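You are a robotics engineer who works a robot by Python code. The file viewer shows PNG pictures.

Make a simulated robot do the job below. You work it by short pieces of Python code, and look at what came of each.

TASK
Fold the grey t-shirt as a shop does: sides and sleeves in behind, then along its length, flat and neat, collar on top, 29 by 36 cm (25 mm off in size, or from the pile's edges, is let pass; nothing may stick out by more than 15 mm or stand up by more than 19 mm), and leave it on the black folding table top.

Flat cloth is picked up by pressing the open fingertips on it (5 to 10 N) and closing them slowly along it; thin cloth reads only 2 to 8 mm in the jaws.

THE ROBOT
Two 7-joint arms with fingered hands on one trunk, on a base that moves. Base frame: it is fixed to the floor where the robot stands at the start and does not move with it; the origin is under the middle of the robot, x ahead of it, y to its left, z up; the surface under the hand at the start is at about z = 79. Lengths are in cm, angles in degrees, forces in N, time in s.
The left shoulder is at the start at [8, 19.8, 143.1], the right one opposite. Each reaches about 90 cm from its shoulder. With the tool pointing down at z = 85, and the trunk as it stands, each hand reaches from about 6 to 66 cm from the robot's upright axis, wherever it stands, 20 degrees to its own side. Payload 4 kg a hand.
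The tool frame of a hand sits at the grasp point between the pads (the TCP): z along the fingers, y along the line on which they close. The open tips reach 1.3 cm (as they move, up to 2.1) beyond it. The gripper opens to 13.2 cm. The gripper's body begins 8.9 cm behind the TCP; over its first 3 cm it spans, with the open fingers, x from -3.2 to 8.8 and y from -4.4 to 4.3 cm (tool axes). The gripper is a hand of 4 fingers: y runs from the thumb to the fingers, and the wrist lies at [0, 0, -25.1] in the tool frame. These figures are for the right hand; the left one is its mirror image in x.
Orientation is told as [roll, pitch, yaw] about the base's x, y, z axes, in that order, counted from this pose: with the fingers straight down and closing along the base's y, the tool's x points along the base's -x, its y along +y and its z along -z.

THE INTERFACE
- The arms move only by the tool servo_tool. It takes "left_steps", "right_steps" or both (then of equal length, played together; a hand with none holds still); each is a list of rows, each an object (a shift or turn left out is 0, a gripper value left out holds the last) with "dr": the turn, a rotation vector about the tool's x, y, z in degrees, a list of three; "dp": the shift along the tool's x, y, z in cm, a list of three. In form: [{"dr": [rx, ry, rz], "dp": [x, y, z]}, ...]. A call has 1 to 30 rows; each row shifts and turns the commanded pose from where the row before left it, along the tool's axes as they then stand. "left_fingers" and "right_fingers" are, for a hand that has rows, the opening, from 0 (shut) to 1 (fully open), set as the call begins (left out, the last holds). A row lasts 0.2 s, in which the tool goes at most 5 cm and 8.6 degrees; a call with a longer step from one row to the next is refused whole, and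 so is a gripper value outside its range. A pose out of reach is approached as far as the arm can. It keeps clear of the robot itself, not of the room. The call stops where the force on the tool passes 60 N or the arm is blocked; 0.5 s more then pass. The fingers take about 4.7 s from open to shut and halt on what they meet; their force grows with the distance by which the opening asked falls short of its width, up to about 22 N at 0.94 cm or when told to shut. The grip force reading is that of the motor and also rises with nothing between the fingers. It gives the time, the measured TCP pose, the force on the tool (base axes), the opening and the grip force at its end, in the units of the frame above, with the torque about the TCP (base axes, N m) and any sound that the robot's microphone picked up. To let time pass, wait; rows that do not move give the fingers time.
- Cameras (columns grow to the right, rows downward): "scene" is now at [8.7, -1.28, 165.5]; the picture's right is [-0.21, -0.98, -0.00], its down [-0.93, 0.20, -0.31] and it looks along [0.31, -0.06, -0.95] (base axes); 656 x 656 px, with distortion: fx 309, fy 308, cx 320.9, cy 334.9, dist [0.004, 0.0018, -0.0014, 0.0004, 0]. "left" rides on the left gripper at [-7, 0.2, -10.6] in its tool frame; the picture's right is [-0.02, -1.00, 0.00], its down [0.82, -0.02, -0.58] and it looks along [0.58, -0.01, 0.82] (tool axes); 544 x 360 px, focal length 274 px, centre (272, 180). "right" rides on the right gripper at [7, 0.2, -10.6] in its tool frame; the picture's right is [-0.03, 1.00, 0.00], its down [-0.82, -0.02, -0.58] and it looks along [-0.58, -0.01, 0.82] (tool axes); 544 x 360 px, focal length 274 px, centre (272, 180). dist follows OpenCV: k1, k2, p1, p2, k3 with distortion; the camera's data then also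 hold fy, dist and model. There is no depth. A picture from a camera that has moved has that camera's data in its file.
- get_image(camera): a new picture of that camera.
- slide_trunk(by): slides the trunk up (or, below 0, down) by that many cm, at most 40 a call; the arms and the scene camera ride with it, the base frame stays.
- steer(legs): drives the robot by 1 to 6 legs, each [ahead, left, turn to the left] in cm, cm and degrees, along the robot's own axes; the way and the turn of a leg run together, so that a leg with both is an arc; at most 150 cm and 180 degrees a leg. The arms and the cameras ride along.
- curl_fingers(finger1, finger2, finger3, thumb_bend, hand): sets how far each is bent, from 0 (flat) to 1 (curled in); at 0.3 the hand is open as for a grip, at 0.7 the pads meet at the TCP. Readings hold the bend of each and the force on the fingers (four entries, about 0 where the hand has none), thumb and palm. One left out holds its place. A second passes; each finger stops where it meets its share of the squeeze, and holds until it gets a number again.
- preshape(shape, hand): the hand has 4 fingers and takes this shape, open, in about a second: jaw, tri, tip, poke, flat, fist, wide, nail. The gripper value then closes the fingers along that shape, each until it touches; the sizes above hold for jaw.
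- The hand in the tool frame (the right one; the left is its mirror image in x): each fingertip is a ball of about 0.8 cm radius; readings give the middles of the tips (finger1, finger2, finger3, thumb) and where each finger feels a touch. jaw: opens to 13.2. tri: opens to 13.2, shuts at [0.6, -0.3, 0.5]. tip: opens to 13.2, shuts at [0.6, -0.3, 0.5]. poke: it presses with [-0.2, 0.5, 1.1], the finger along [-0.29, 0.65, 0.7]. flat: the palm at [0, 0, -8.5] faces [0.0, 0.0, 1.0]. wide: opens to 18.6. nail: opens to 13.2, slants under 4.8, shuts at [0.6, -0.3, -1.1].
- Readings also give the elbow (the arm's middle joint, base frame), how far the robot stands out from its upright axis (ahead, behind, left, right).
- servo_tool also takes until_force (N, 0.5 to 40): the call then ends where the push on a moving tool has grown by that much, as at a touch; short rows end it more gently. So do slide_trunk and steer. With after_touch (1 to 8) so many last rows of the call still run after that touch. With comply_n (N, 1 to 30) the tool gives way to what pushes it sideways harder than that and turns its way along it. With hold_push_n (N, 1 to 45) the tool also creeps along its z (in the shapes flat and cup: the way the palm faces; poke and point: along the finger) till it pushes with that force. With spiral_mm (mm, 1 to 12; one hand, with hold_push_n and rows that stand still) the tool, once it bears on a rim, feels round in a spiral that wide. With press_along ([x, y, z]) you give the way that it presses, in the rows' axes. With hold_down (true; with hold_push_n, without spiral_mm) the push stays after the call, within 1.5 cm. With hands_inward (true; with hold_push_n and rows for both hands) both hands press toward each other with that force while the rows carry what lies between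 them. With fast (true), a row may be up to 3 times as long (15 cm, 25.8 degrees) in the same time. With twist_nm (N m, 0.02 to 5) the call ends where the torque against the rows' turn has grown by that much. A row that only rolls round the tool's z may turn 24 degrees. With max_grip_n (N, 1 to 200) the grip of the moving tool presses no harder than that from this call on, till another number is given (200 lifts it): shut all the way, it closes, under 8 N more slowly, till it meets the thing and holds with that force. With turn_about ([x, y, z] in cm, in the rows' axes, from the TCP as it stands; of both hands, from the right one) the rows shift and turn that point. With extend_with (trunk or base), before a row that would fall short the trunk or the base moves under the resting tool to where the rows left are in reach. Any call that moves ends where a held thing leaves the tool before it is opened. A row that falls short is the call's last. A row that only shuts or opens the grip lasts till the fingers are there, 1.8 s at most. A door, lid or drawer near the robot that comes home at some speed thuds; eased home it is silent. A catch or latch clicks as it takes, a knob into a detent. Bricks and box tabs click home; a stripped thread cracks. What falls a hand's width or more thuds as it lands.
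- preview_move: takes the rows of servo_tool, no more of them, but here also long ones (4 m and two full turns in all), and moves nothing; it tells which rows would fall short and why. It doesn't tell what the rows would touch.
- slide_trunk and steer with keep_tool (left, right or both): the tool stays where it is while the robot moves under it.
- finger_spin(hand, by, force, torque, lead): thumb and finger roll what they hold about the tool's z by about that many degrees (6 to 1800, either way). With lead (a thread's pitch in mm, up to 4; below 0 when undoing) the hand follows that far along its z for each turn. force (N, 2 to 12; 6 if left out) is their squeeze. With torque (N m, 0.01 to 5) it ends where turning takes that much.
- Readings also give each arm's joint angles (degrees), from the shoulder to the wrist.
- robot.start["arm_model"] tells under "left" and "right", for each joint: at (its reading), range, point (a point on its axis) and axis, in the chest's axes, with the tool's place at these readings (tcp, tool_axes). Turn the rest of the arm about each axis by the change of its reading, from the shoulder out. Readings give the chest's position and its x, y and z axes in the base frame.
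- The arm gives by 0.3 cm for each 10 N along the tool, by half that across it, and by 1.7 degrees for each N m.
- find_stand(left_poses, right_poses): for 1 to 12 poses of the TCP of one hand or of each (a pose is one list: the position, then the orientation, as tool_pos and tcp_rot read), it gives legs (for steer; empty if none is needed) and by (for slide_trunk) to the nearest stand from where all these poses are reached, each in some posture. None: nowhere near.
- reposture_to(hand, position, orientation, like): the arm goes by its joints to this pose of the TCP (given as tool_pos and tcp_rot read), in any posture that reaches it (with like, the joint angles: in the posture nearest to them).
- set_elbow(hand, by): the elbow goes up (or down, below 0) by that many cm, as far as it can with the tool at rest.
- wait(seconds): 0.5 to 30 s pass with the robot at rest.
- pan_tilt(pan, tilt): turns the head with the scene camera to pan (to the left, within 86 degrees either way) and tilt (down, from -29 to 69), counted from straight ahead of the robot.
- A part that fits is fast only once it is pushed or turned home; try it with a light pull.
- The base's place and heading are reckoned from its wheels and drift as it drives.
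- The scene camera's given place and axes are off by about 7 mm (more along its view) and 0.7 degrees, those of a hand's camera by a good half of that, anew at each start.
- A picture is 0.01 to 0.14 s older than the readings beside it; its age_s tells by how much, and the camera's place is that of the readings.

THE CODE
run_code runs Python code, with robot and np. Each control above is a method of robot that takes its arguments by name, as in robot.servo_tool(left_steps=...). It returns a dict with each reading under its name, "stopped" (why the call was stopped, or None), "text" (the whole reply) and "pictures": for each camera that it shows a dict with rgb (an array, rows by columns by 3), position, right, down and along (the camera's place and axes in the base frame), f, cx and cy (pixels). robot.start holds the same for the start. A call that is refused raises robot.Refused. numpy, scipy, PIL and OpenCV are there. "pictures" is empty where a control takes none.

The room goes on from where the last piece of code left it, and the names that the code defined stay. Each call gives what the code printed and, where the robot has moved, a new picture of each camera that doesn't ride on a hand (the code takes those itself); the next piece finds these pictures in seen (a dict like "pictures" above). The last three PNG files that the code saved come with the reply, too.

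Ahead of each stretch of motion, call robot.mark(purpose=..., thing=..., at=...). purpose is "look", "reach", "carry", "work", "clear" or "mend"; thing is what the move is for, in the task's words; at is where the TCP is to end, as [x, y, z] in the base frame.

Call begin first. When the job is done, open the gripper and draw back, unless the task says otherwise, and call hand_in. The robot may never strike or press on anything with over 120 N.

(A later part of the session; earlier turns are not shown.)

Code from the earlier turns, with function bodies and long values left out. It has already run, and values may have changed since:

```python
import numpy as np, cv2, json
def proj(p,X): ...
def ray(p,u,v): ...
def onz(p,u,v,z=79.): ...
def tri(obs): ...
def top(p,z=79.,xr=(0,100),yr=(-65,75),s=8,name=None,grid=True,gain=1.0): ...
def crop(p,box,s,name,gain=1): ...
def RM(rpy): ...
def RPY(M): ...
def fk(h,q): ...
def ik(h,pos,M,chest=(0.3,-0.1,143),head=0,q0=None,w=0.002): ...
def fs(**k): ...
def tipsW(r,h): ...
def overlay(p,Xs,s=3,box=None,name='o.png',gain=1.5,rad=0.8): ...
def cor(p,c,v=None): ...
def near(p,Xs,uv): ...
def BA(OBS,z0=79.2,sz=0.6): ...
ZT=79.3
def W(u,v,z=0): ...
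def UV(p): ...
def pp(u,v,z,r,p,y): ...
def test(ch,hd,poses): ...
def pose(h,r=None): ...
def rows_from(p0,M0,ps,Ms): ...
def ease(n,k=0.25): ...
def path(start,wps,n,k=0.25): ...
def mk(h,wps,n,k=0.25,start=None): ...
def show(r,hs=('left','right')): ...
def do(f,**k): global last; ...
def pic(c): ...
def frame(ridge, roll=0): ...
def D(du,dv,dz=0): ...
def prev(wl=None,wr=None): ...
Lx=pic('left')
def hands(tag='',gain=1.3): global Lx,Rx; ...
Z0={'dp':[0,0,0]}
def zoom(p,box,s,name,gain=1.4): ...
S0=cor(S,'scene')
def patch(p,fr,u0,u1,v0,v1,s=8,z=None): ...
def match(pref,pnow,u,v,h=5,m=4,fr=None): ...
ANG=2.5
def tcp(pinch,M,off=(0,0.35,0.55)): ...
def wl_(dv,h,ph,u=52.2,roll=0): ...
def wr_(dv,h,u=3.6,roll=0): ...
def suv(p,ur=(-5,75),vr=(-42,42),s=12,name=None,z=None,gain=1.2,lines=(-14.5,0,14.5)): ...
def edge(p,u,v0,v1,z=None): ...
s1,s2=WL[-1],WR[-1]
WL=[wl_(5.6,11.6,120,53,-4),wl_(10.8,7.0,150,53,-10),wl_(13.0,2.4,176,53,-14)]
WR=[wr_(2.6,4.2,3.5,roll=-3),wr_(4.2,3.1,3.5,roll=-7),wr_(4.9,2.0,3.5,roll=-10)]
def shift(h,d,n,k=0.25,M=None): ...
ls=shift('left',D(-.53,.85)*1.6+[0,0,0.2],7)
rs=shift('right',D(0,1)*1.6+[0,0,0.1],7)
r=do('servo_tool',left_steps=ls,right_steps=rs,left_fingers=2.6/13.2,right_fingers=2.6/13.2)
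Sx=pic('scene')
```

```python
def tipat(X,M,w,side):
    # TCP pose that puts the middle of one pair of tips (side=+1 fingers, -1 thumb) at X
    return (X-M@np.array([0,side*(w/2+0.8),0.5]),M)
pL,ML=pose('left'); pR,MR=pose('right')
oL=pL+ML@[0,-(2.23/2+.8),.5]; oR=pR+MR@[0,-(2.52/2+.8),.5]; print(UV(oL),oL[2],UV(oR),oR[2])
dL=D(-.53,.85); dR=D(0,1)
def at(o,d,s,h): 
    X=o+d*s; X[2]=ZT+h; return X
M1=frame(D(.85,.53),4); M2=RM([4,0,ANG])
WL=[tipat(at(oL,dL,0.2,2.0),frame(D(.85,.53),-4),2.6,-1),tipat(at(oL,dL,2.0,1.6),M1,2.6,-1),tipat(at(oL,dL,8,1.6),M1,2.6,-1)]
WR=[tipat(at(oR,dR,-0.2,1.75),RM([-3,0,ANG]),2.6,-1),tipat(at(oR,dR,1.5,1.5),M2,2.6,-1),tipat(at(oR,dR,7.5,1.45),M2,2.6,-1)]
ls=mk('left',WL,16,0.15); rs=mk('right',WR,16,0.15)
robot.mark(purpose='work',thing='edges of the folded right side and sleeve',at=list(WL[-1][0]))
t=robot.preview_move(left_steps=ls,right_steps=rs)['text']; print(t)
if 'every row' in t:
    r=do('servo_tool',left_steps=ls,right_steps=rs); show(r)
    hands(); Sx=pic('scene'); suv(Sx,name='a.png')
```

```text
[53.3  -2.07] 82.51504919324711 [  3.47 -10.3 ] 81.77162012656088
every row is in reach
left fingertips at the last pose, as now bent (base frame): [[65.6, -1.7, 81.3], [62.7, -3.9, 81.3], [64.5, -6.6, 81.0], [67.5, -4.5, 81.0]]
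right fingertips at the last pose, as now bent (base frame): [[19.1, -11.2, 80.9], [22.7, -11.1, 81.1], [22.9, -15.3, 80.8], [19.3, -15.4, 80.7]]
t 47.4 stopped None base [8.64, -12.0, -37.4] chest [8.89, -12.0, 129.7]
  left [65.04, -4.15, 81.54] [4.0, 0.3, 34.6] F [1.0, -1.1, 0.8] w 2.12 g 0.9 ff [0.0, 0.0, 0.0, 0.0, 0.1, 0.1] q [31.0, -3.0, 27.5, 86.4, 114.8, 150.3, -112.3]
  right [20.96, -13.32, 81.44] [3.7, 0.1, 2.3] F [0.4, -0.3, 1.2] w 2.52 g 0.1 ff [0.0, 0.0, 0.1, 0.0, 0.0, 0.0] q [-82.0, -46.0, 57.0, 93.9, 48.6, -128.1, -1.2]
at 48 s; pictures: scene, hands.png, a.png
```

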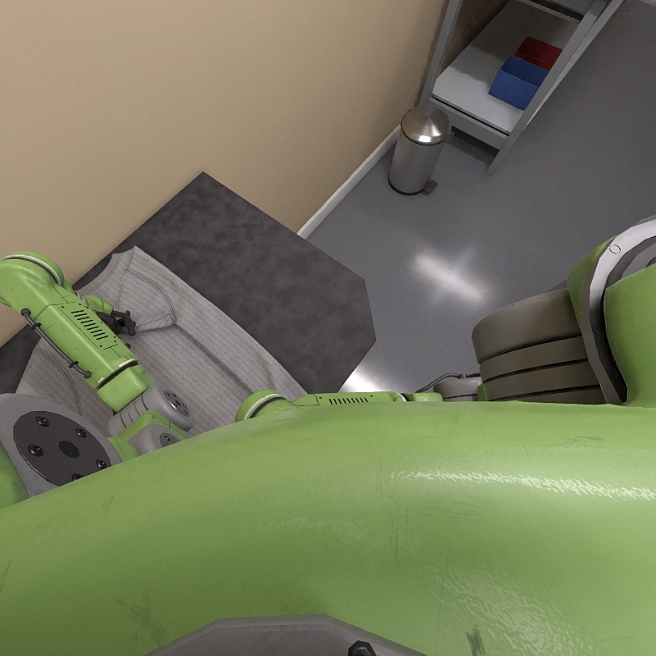

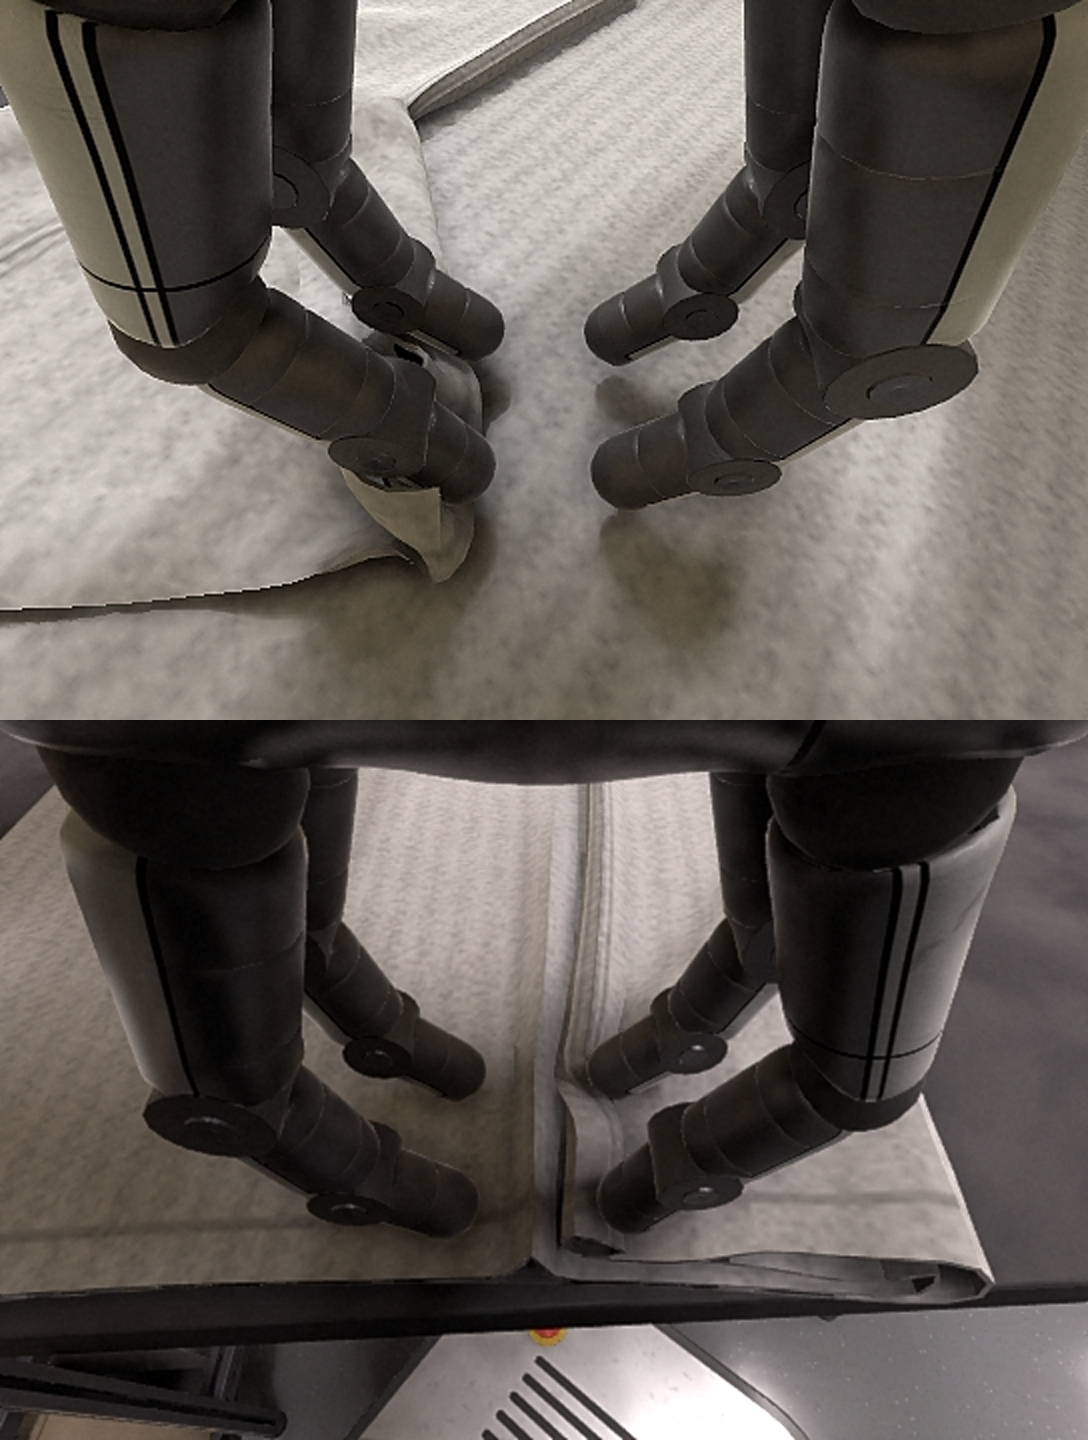

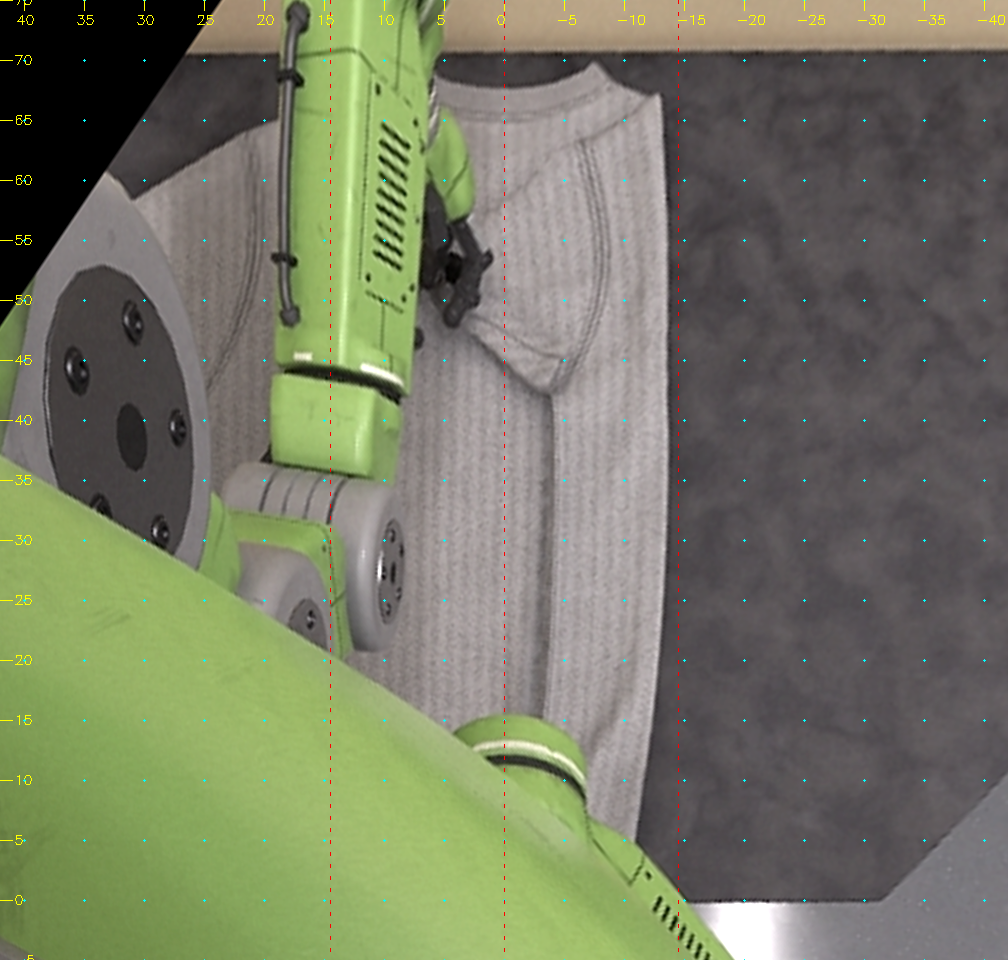

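```python
zoom(Rx,(200,20,520,320),4,'a.png',1.6); zoom(Lx,(60,0,380,330),4,'b.png',1.4)
suv(Rx,(-4,30),(-18,22),25,name='c.png',gain=1.4)
print([(u,edge(Sx,u,-18,-9)) for u in range(6,68,6)])
for u,v in [(22,3),(30,3),(34,3)]: print(u,v,match(S0,Sx,u,v,h=3,m=2.5))
```

```text
[(6, -11.0), (12, -11.9), (18, -12.65), (24, -13.15), (30, -13.45), (36, -13.6), (42, -13.55), (48, -13.55), (54, -13.55), (60, -13.35), (66, -13.05)]
22 3 (0.66, (0.125, 0.625))
30 3 (0.62, (-0.125, 0.5))
34 3 (0.56, (-0.25, 0.375))
at 48 s; pictures: a.png, b.png, c.png
```

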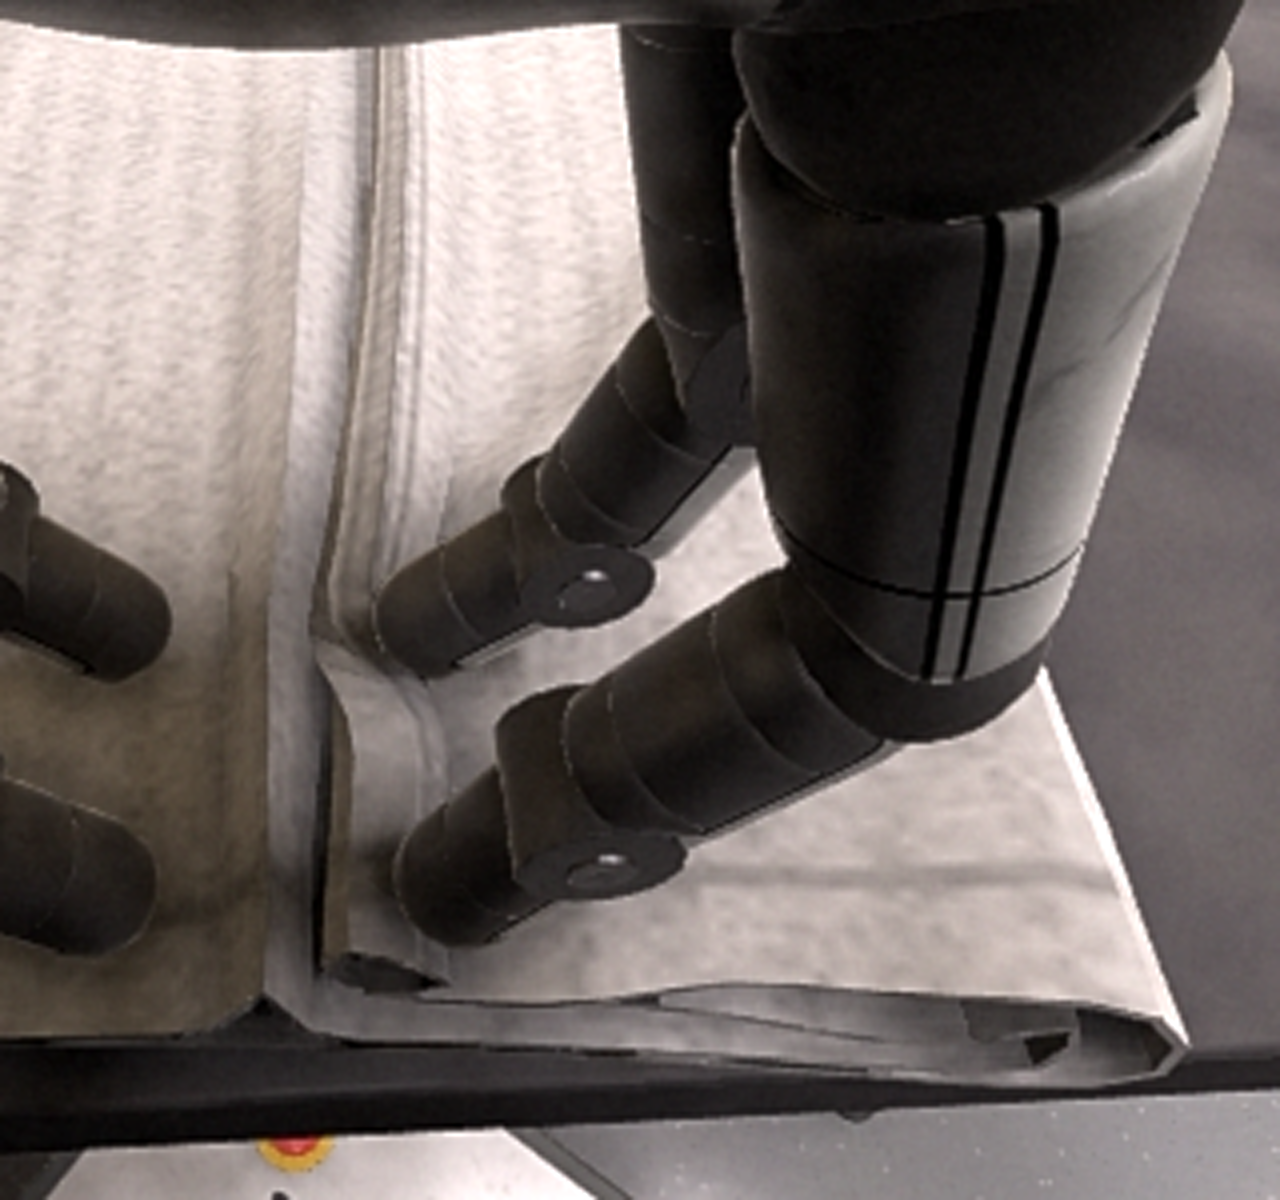

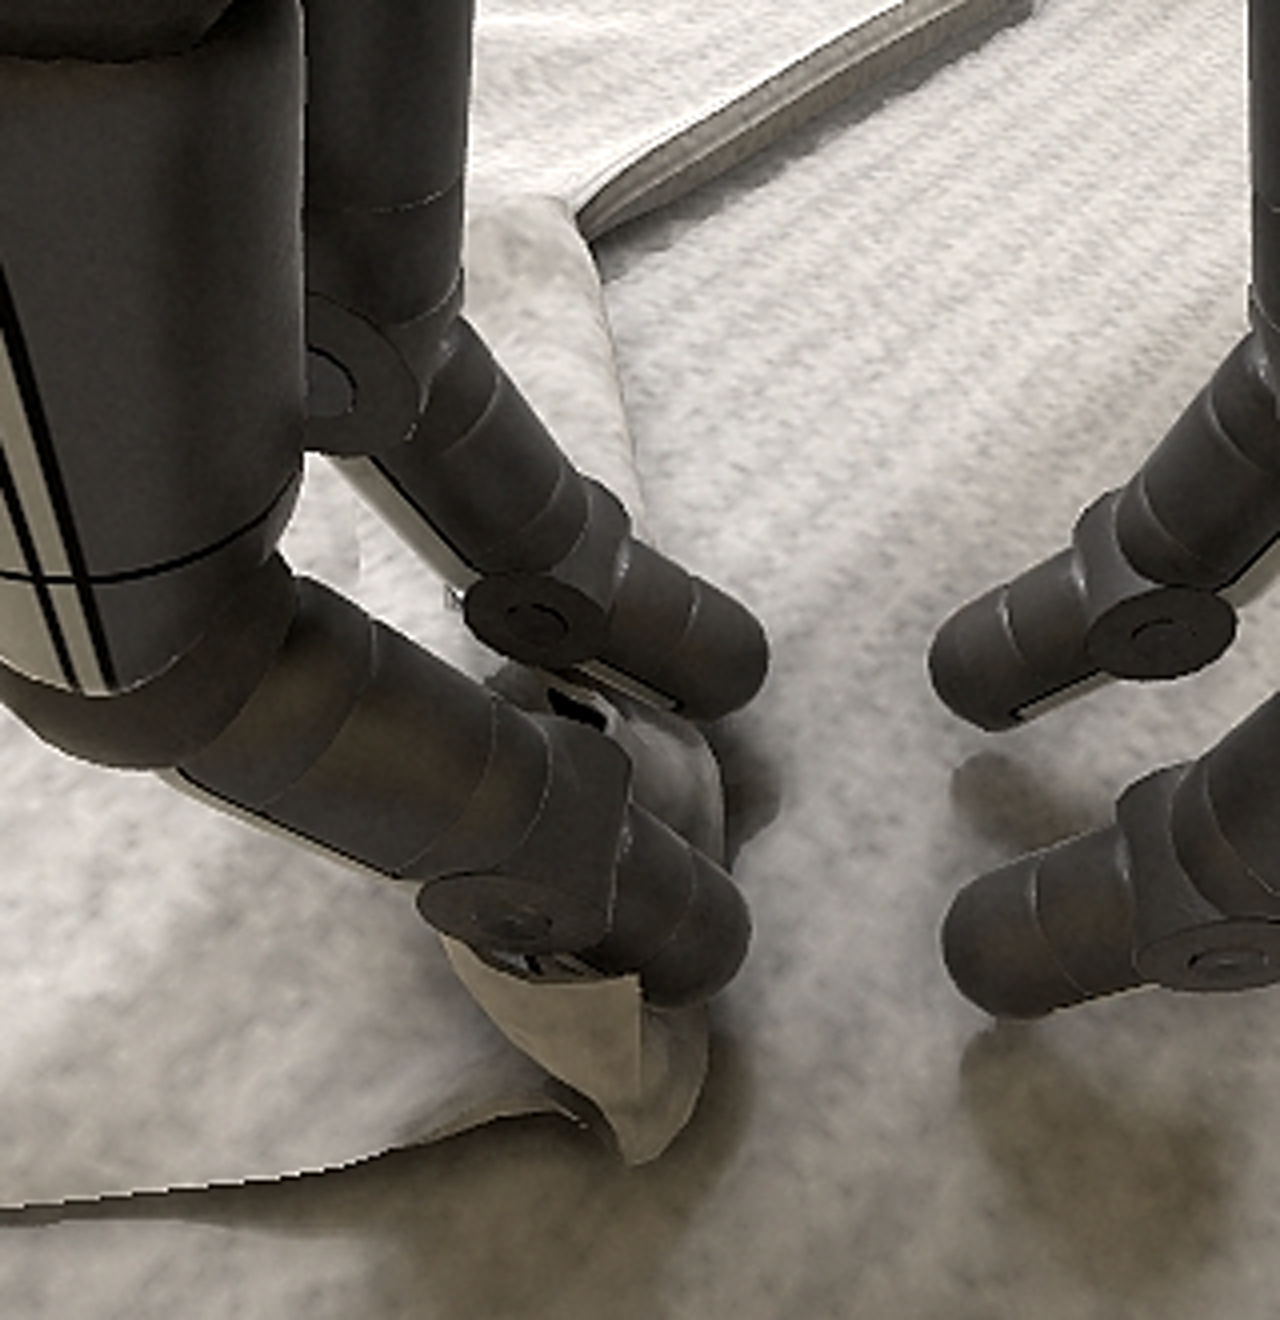

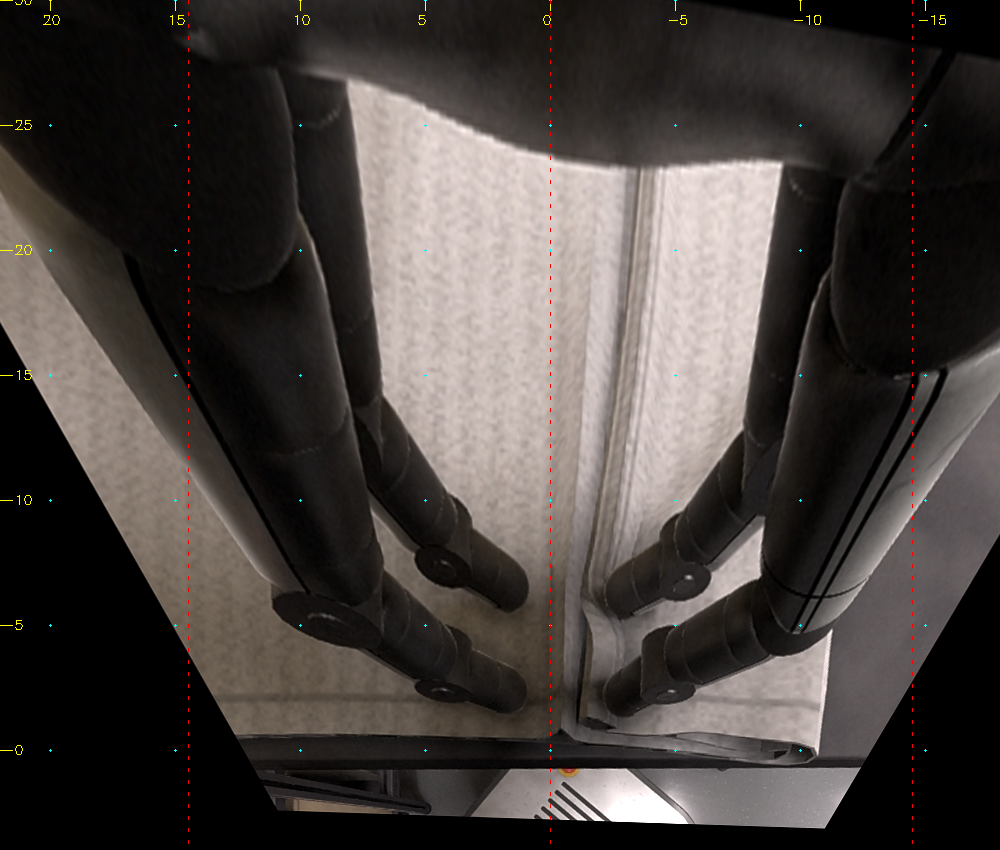

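```python
robot.mark(purpose='mend',thing='hem end of the folded right side',at=list(W(4.2,-6.8,83)))
pL,ML=pose('left'); pR,MR=pose('right')
ls=mk('left',[(pL+dL*2.0+[0,0,0.8],ML),(pL+dL*3+[0,0,4.5],ML)],9)
rs=mk('right',[(pR+[0,0,1.6],MR),(W(4.2,-6.8,83.3),RM([0,0,ANG]))],9)
r=do('servo_tool',left_steps=ls,right_steps=rs); show(r)
hands(); Sx=pic('scene'); suv(Sx,name='a.png')
```

```text
t 49.8 stopped None base [8.64, -12.0, -37.4] chest [8.86, -12.02, 130.07]
  left [63.35, -1.66, 86.02] [4.0, 0.3, 34.6] F [-0.8, -1.9, 1.1] w 2.56 g 0.1 ff [0.0, 0.0, 0.1, 0.0, 0.0, 0.0] q [34.5, -13.9, 46.8, 81.9, 104.9, 161.2, -125.7]
  right [21.92, -19.37, 83.22] [0.4, -0.3, 2.9] F [0.0, 0.1, -1.1] w 2.52 g 0.0 ff [0.0, 0.0, 0.1, 0.0, 0.0, 0.0] q [-72.4, -50.1, 56.1, 100.8, 50.6, -135.2, -7.3]
at 50 s; pictures: scene, hands.png, a.png
```

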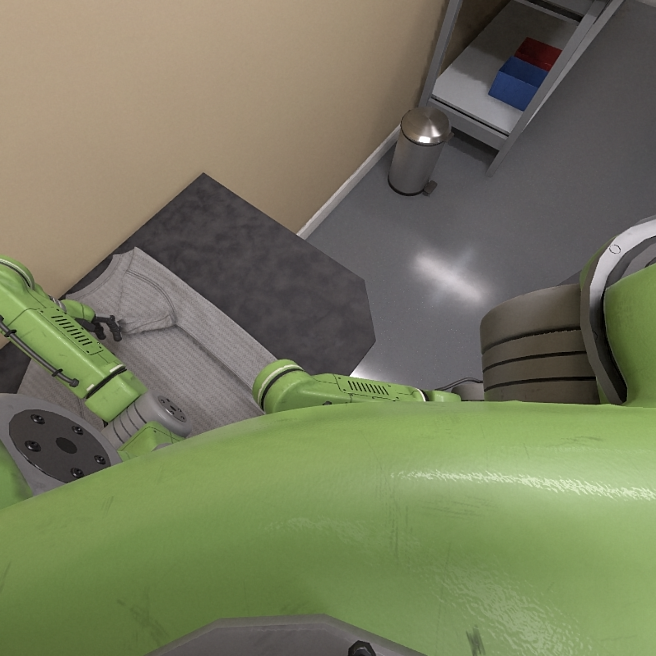

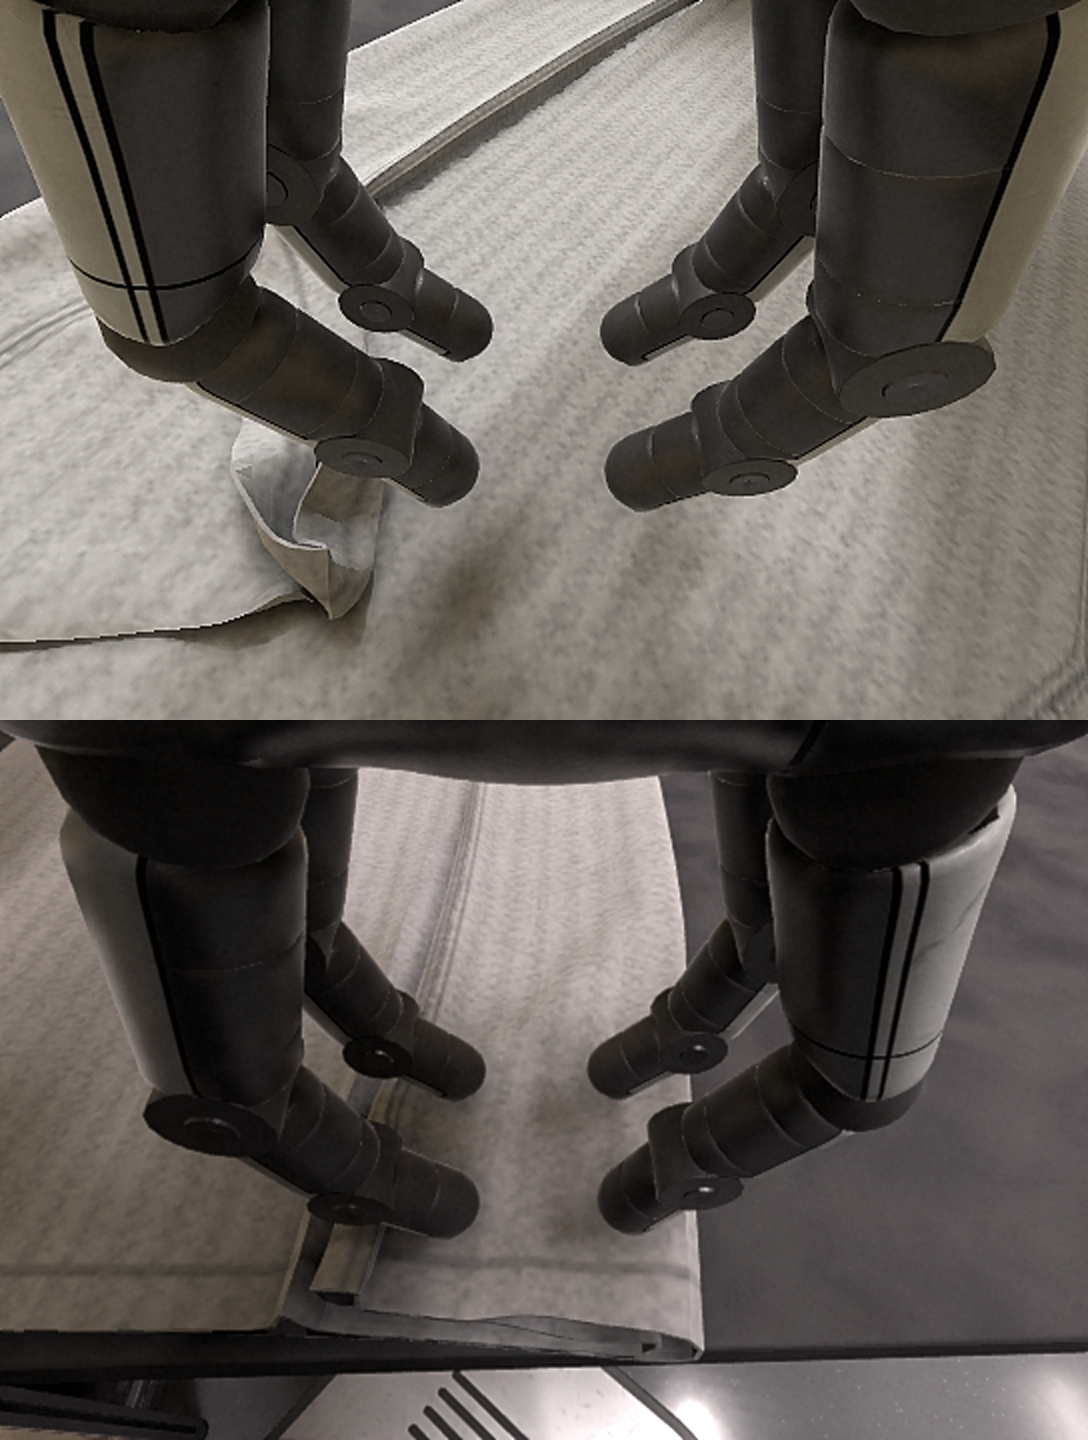

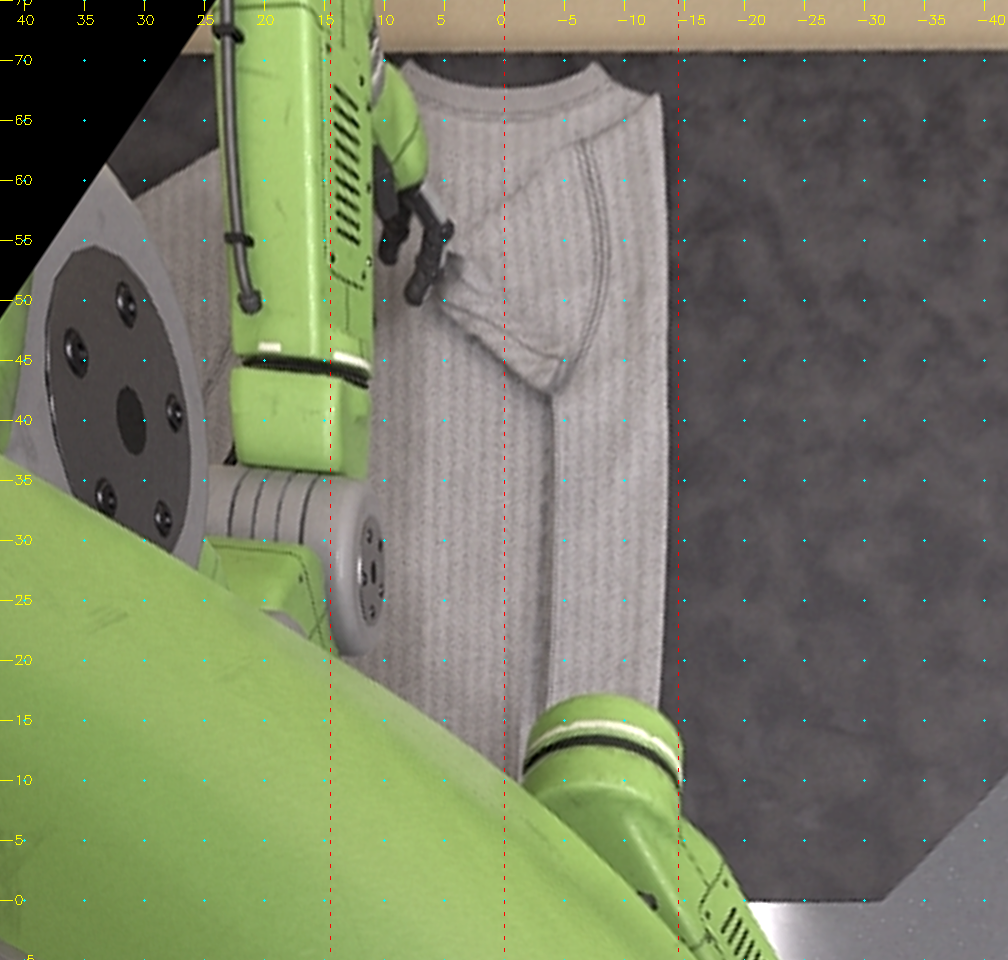

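```python
suv(Rx,(-4,20),(-16,8),35,name='c.png',gain=1.4,z=ZT+0.6)
ML=frame(D(.68,.73),0)
ls=mk('left',[(W(50.8,-1.2,85.0),ML)],8)
rs=mk('right',[(W(4.2,-4.4,82.8),RM([0,0,ANG])),(W(4.2,-4.2,81.6),RM([0,0,ANG]))],8)
t=robot.preview_move(left_steps=ls,right_steps=rs)['text']; print(t)
if 'every row' in t:
    r=do('servo_tool',left_steps=ls,right_steps=rs,left_fingers=2.6/13.2); show(r)
    hands(); Sx=pic('scene'); suv(Lx,(36,64),(-14,14),30,name='a.png',z=ZT+0.8)
```

```text
every row is in reach
left fingertips at the last pose, as now bent (base frame): [[67.9, -9.0, 84.5], [65.5, -11.8, 84.5], [68.7, -14.5, 84.5], [71.1, -11.8, 84.5]]
right fingertips at the last pose, as now bent (base frame): [[20.1, -14.7, 81.0], [23.6, -14.6, 81.1], [23.8, -18.8, 81.1], [20.2, -18.9, 81.0]]
t 51.7 stopped None base [8.64, -12.0, -37.4] chest [8.91, -12.05, 130.08]
  left [68.29, -11.84, 85.03] [0.2, 0.0, 49.5] F [-0.6, -0.2, -0.1] w 2.56 g 0.0 ff [0.1, 0.0, 0.0, 0.0, 0.1, 0.0] q [22.8, 5.7, 24.6, 84.5, 115.0, 153.5, -90.7]
  right [21.92, -16.77, 81.61] [-0.1, 0.2, 2.3] F [1.7, 1.3, 3.0] w 2.52 g 0.1 ff [0.1, 0.0, 0.0, 0.0, 0.0, 0.0] q [-77.6, -46.2, 55.5, 95.6, 48.7, -132.6, -3.4]
at 52 s; pictures: scene, c.png, hands.png, a.png
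```

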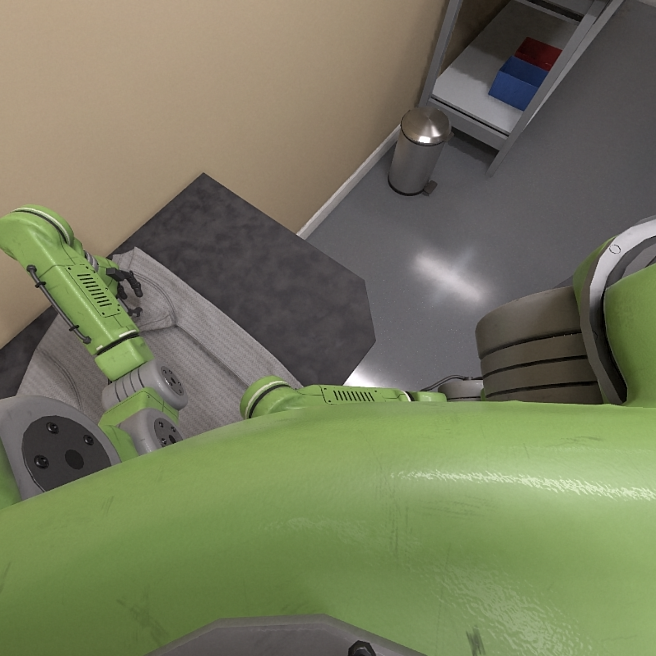

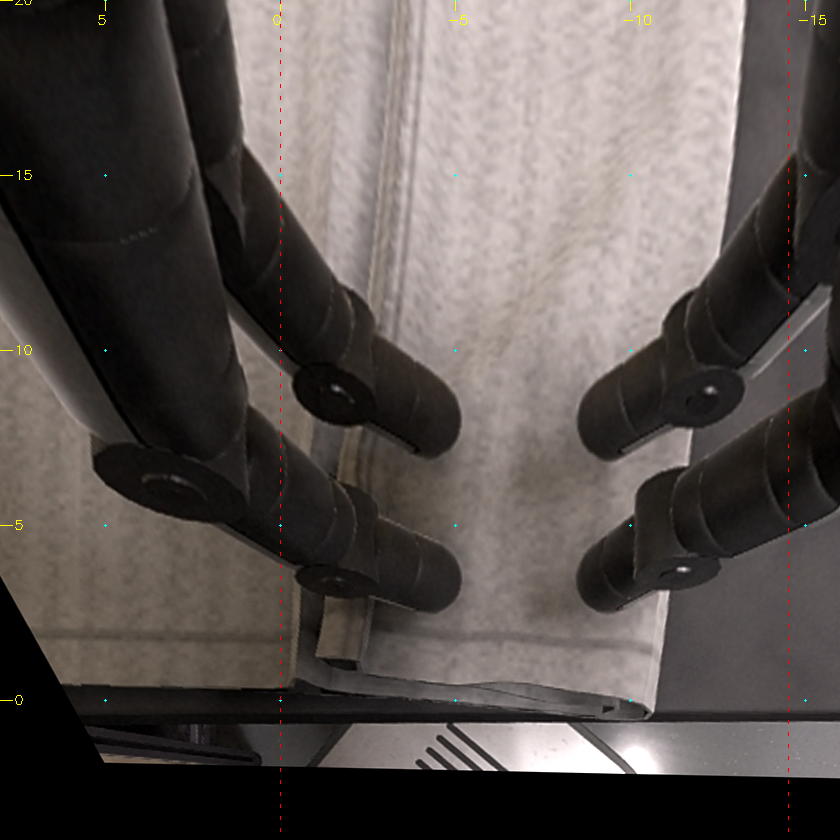

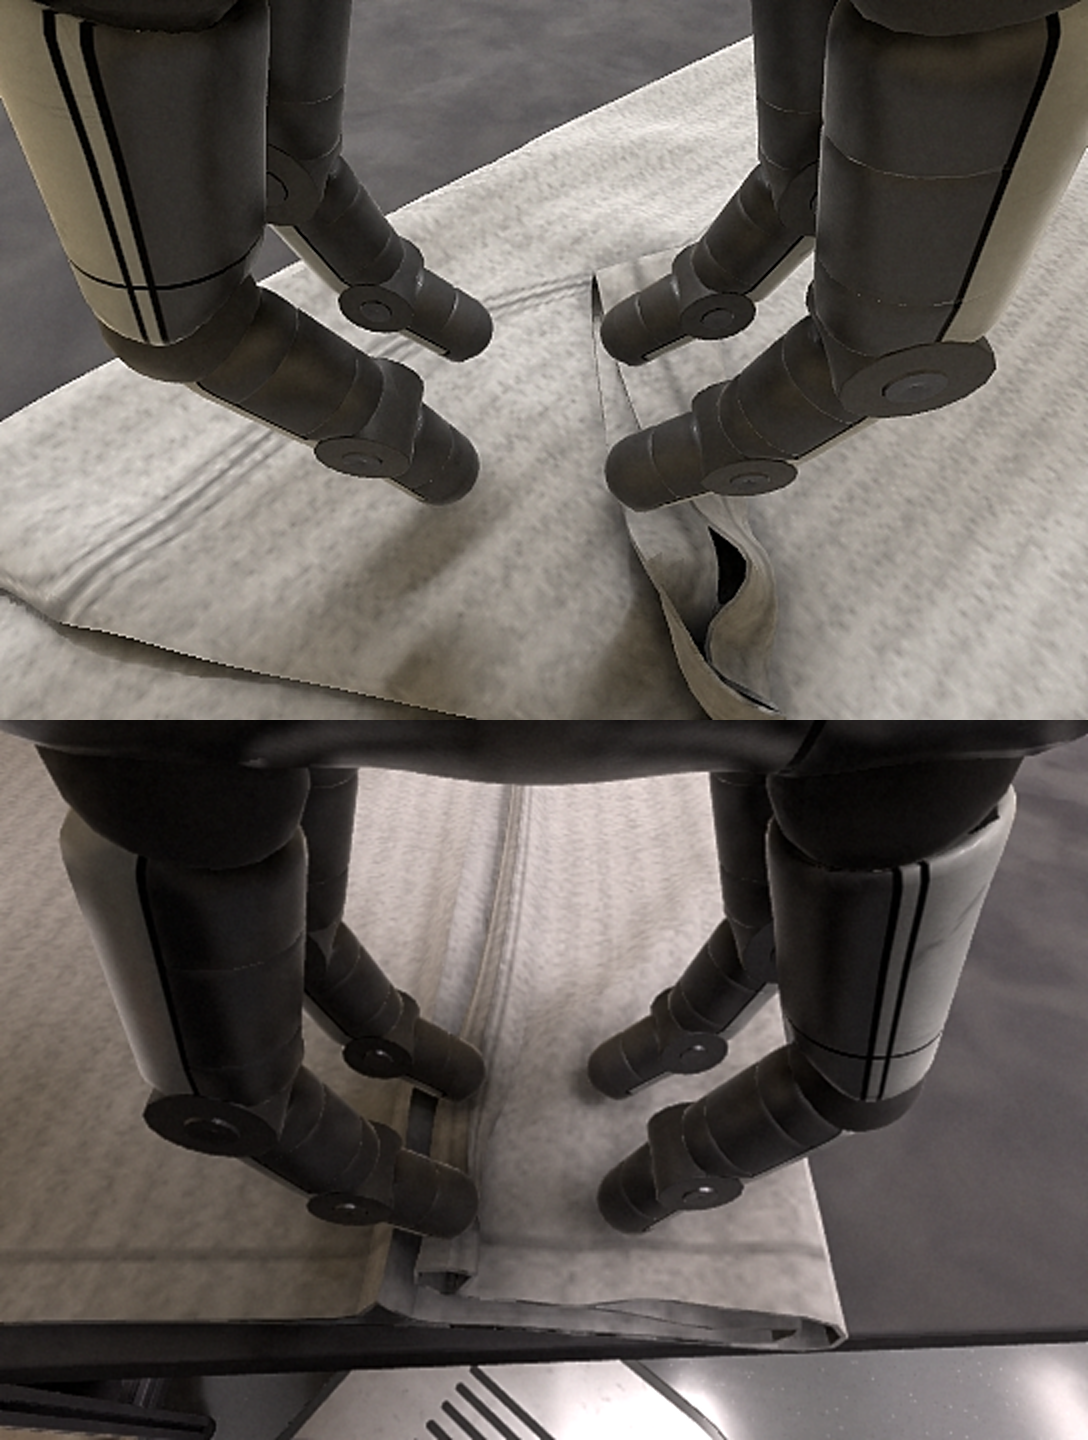

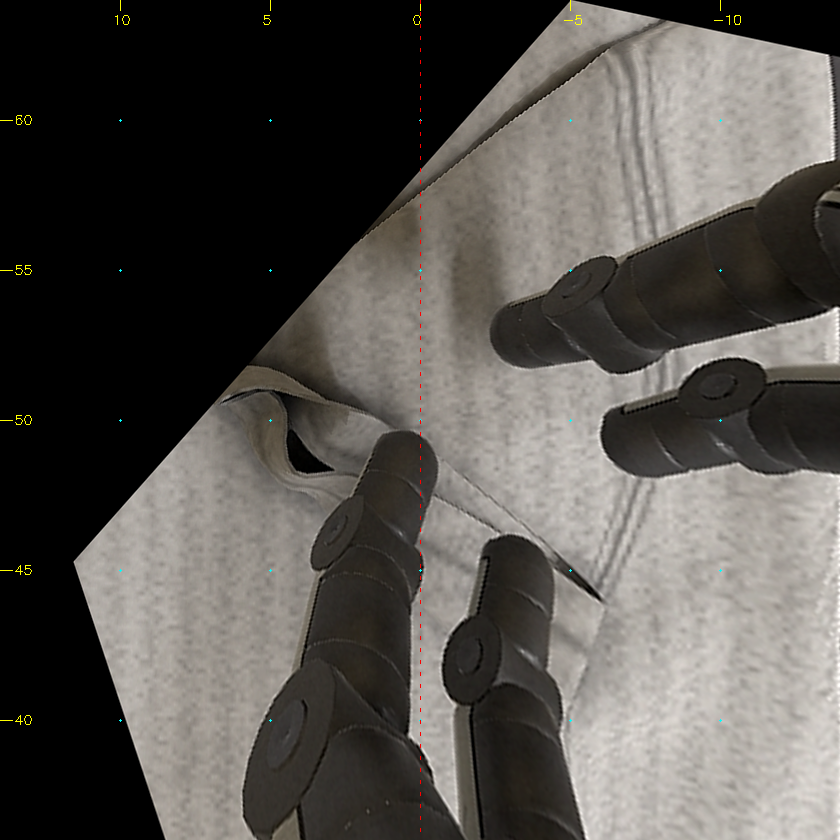

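```python
robot.mark(purpose='mend',thing='doubled edges of the right sleeve and side',at=list(W(49.3,-2.5,81)))
ML=frame(D(.78,.62),0)
ls=mk('left',[(W(49.3,-2.5,83),ML),(W(49.3,-2.5,81.6),ML)],5)
r=do('servo_tool',left_steps=ls); show(r,['left'])
r=do('servo_tool',left_steps=[Z0]*8,right_steps=[Z0]*8,hold_push_n=6.5); show(r)
hands()
```

```text
t 53.2 stopped None base [8.64, -12.0, -37.4] chest [8.9, -12.03, 130.07]
  left [66.86, -13.03, 81.53] [0.0, 0.2, 41.2] F [-2.4, 0.0, 1.6] w 2.56 g 0.0 ff [0.0, 0.1, 0.0, 0.0, 0.0, 0.1] q [20.8, 5.1, 18.8, 86.5, 123.8, 143.2, -88.6]
t 55.4 stopped None base [8.64, -12.0, -37.4] chest [8.85, -12.03, 130.08]
  left [66.84, -13.05, 80.95] [0.0, 0.2, 41.2] F [-1.0, 1.1, 6.8] w 2.58 g 0.1 ff [0.0, 0.0, 0.0, 0.0, 0.1, 0.0] q [20.8, 5.4, 17.8, 86.4, 125.2, 141.3, -87.1]
  right [21.89, -16.75, 80.97] [-0.4, -0.1, 2.3] F [-0.2, 0.5, 2.3] w 2.54 g 0.1 ff [0.0, 0.1, 0.0, 0.1, 0.1, 0.0] q [-78.0, -45.6, 54.3, 95.3, 47.3, -131.1, -4.1]
at 55 s; pictures: scene, hands.png
```

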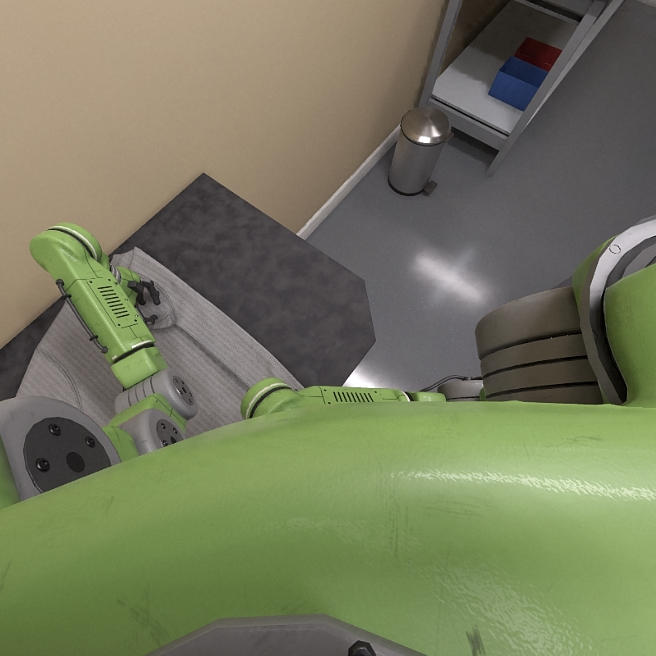

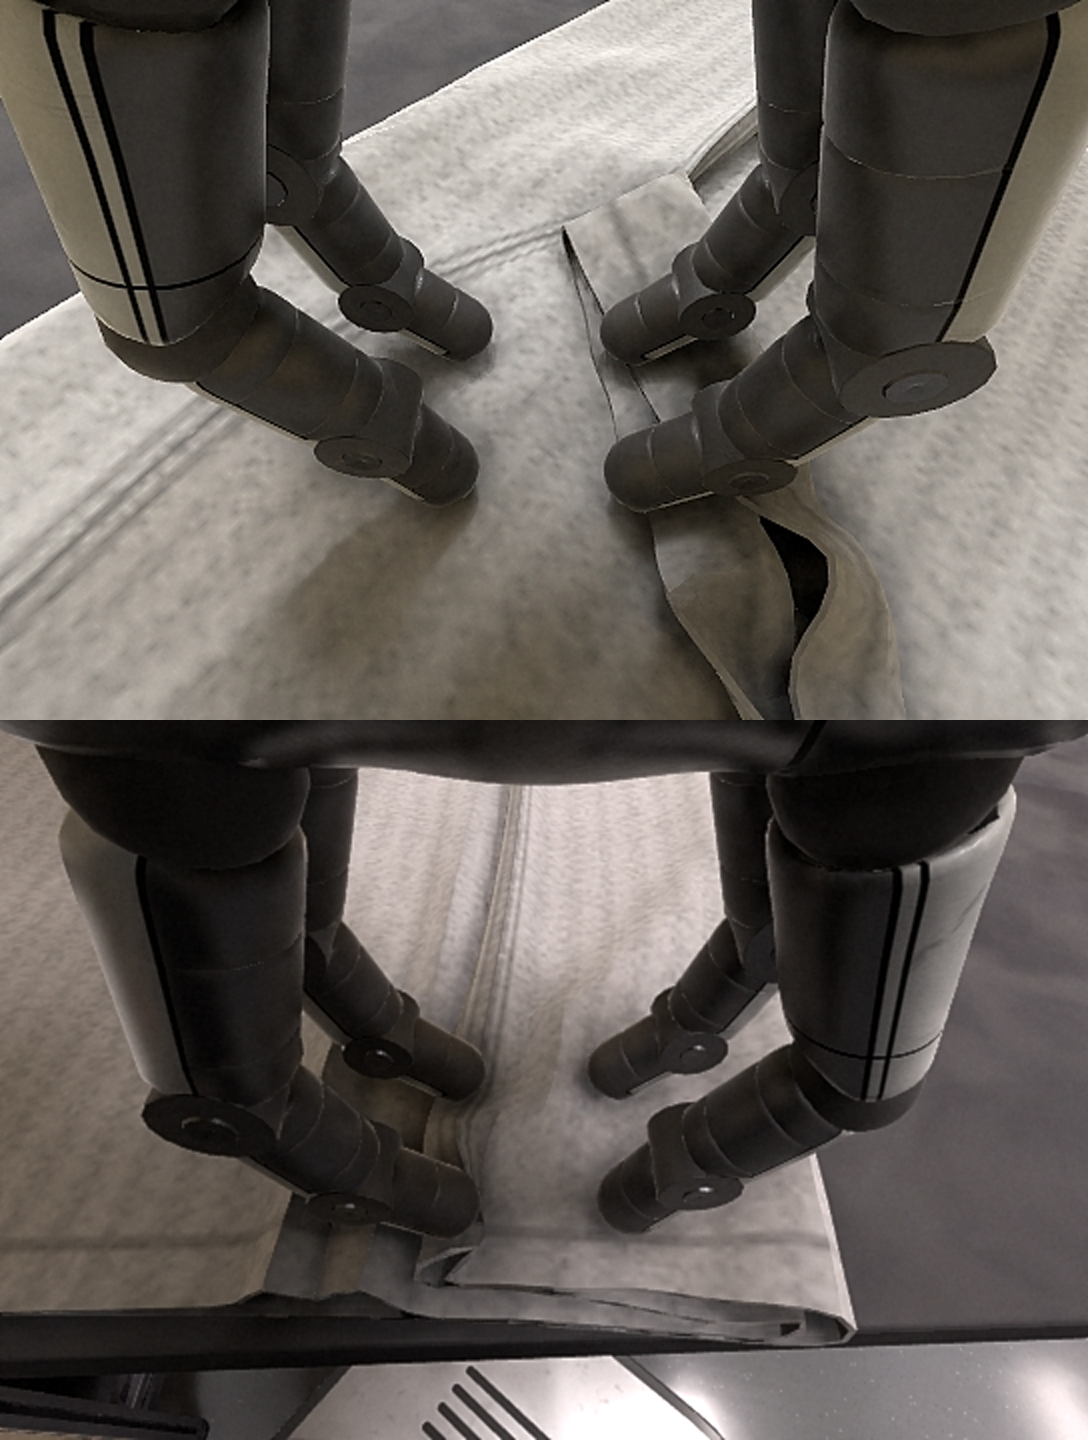

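```python
robot.mark(purpose='mend',thing='doubled edges of the right sleeve and side',at=list(W(47,0.3,80.9)))
r=do('servo_tool',left_steps=[{'dr':[-1.1,0,0],'dp':[0,0,0]}]*2+[Z0]*2,right_steps=[{'dr':[-1.5,0,0],'dp':[0,0,0]}]*2+[Z0]*2,hold_push_n=7); show(r)
n=13; w0,w1=2.6,9.6
ws=np.linspace(w0,w1,n+1); rl=np.degrees(0.17/(ws+1.6)); 
ls=[{'dp':[0,(w1-w0)/2/n,0],'dr':[float(rl[i]-rl[i+1]),0,0]} for i in range(n)]
rs=[{'dp':[-0.4/n,-2.7/n,0],'dr':[1.0/n,0,0]} for i in range(n)]
r=do('servo_tool',left_steps=ls,right_steps=rs,hold_push_n=7,left_fingers=w1/13.2,right_fingers=5.0/13.2); show(r)
hands(); Sx=pic('scene'); suv(Sx,name='a.png')
```

```text
t 56.7 stopped None base [8.64, -12.0, -37.4] chest [8.83, -12.06, 130.08]
  left [66.87, -13.09, 80.9] [1.9, -0.1, 40.9] F [-1.2, -0.3, 6.4] w 2.58 g 0.0 ff [0.0, 0.0, 0.0, 0.0, 0.0, 0.0] q [20.1, 6.3, 18.2, 84.4, 122.7, 142.9, -88.3]
  right [21.95, -16.79, 80.84] [2.4, 0.0, 2.3] F [2.6, -0.3, 6.7] w 2.56 g 0.1 ff [0.0, 0.0, 0.1, 0.0, 0.1, 0.1] q [-75.5, -46.1, 52.7, 97.2, 47.8, -128.3, -7.9]
t 59.8 stopped None base [8.63, -12.0, -37.4] chest [8.76, -12.01, 130.08]
  left [64.61, -10.45, 80.73] [0.2, -0.2, 40.9] F [0.0, -4.6, 8.0] w 3.09 g 0.2 ff [0.0, 0.0, 0.1, 0.0, 0.0, 0.1] q [23.2, -0.6, 20.1, 90.8, 123.5, 142.9, -91.3]
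  right [22.42, -19.34, 80.58] [1.8, 0.2, 2.3] F [0.8, 3.5, 8.8] w 2.02 g 0.0 ff [0.0, 0.0, 0.0, 0.0, 0.0, 0.0] q [-70.1, -47.4, 51.8, 98.8, 47.6, -128.4, -13.3]
at 60 s; pictures: scene, hands.png, a.png
```

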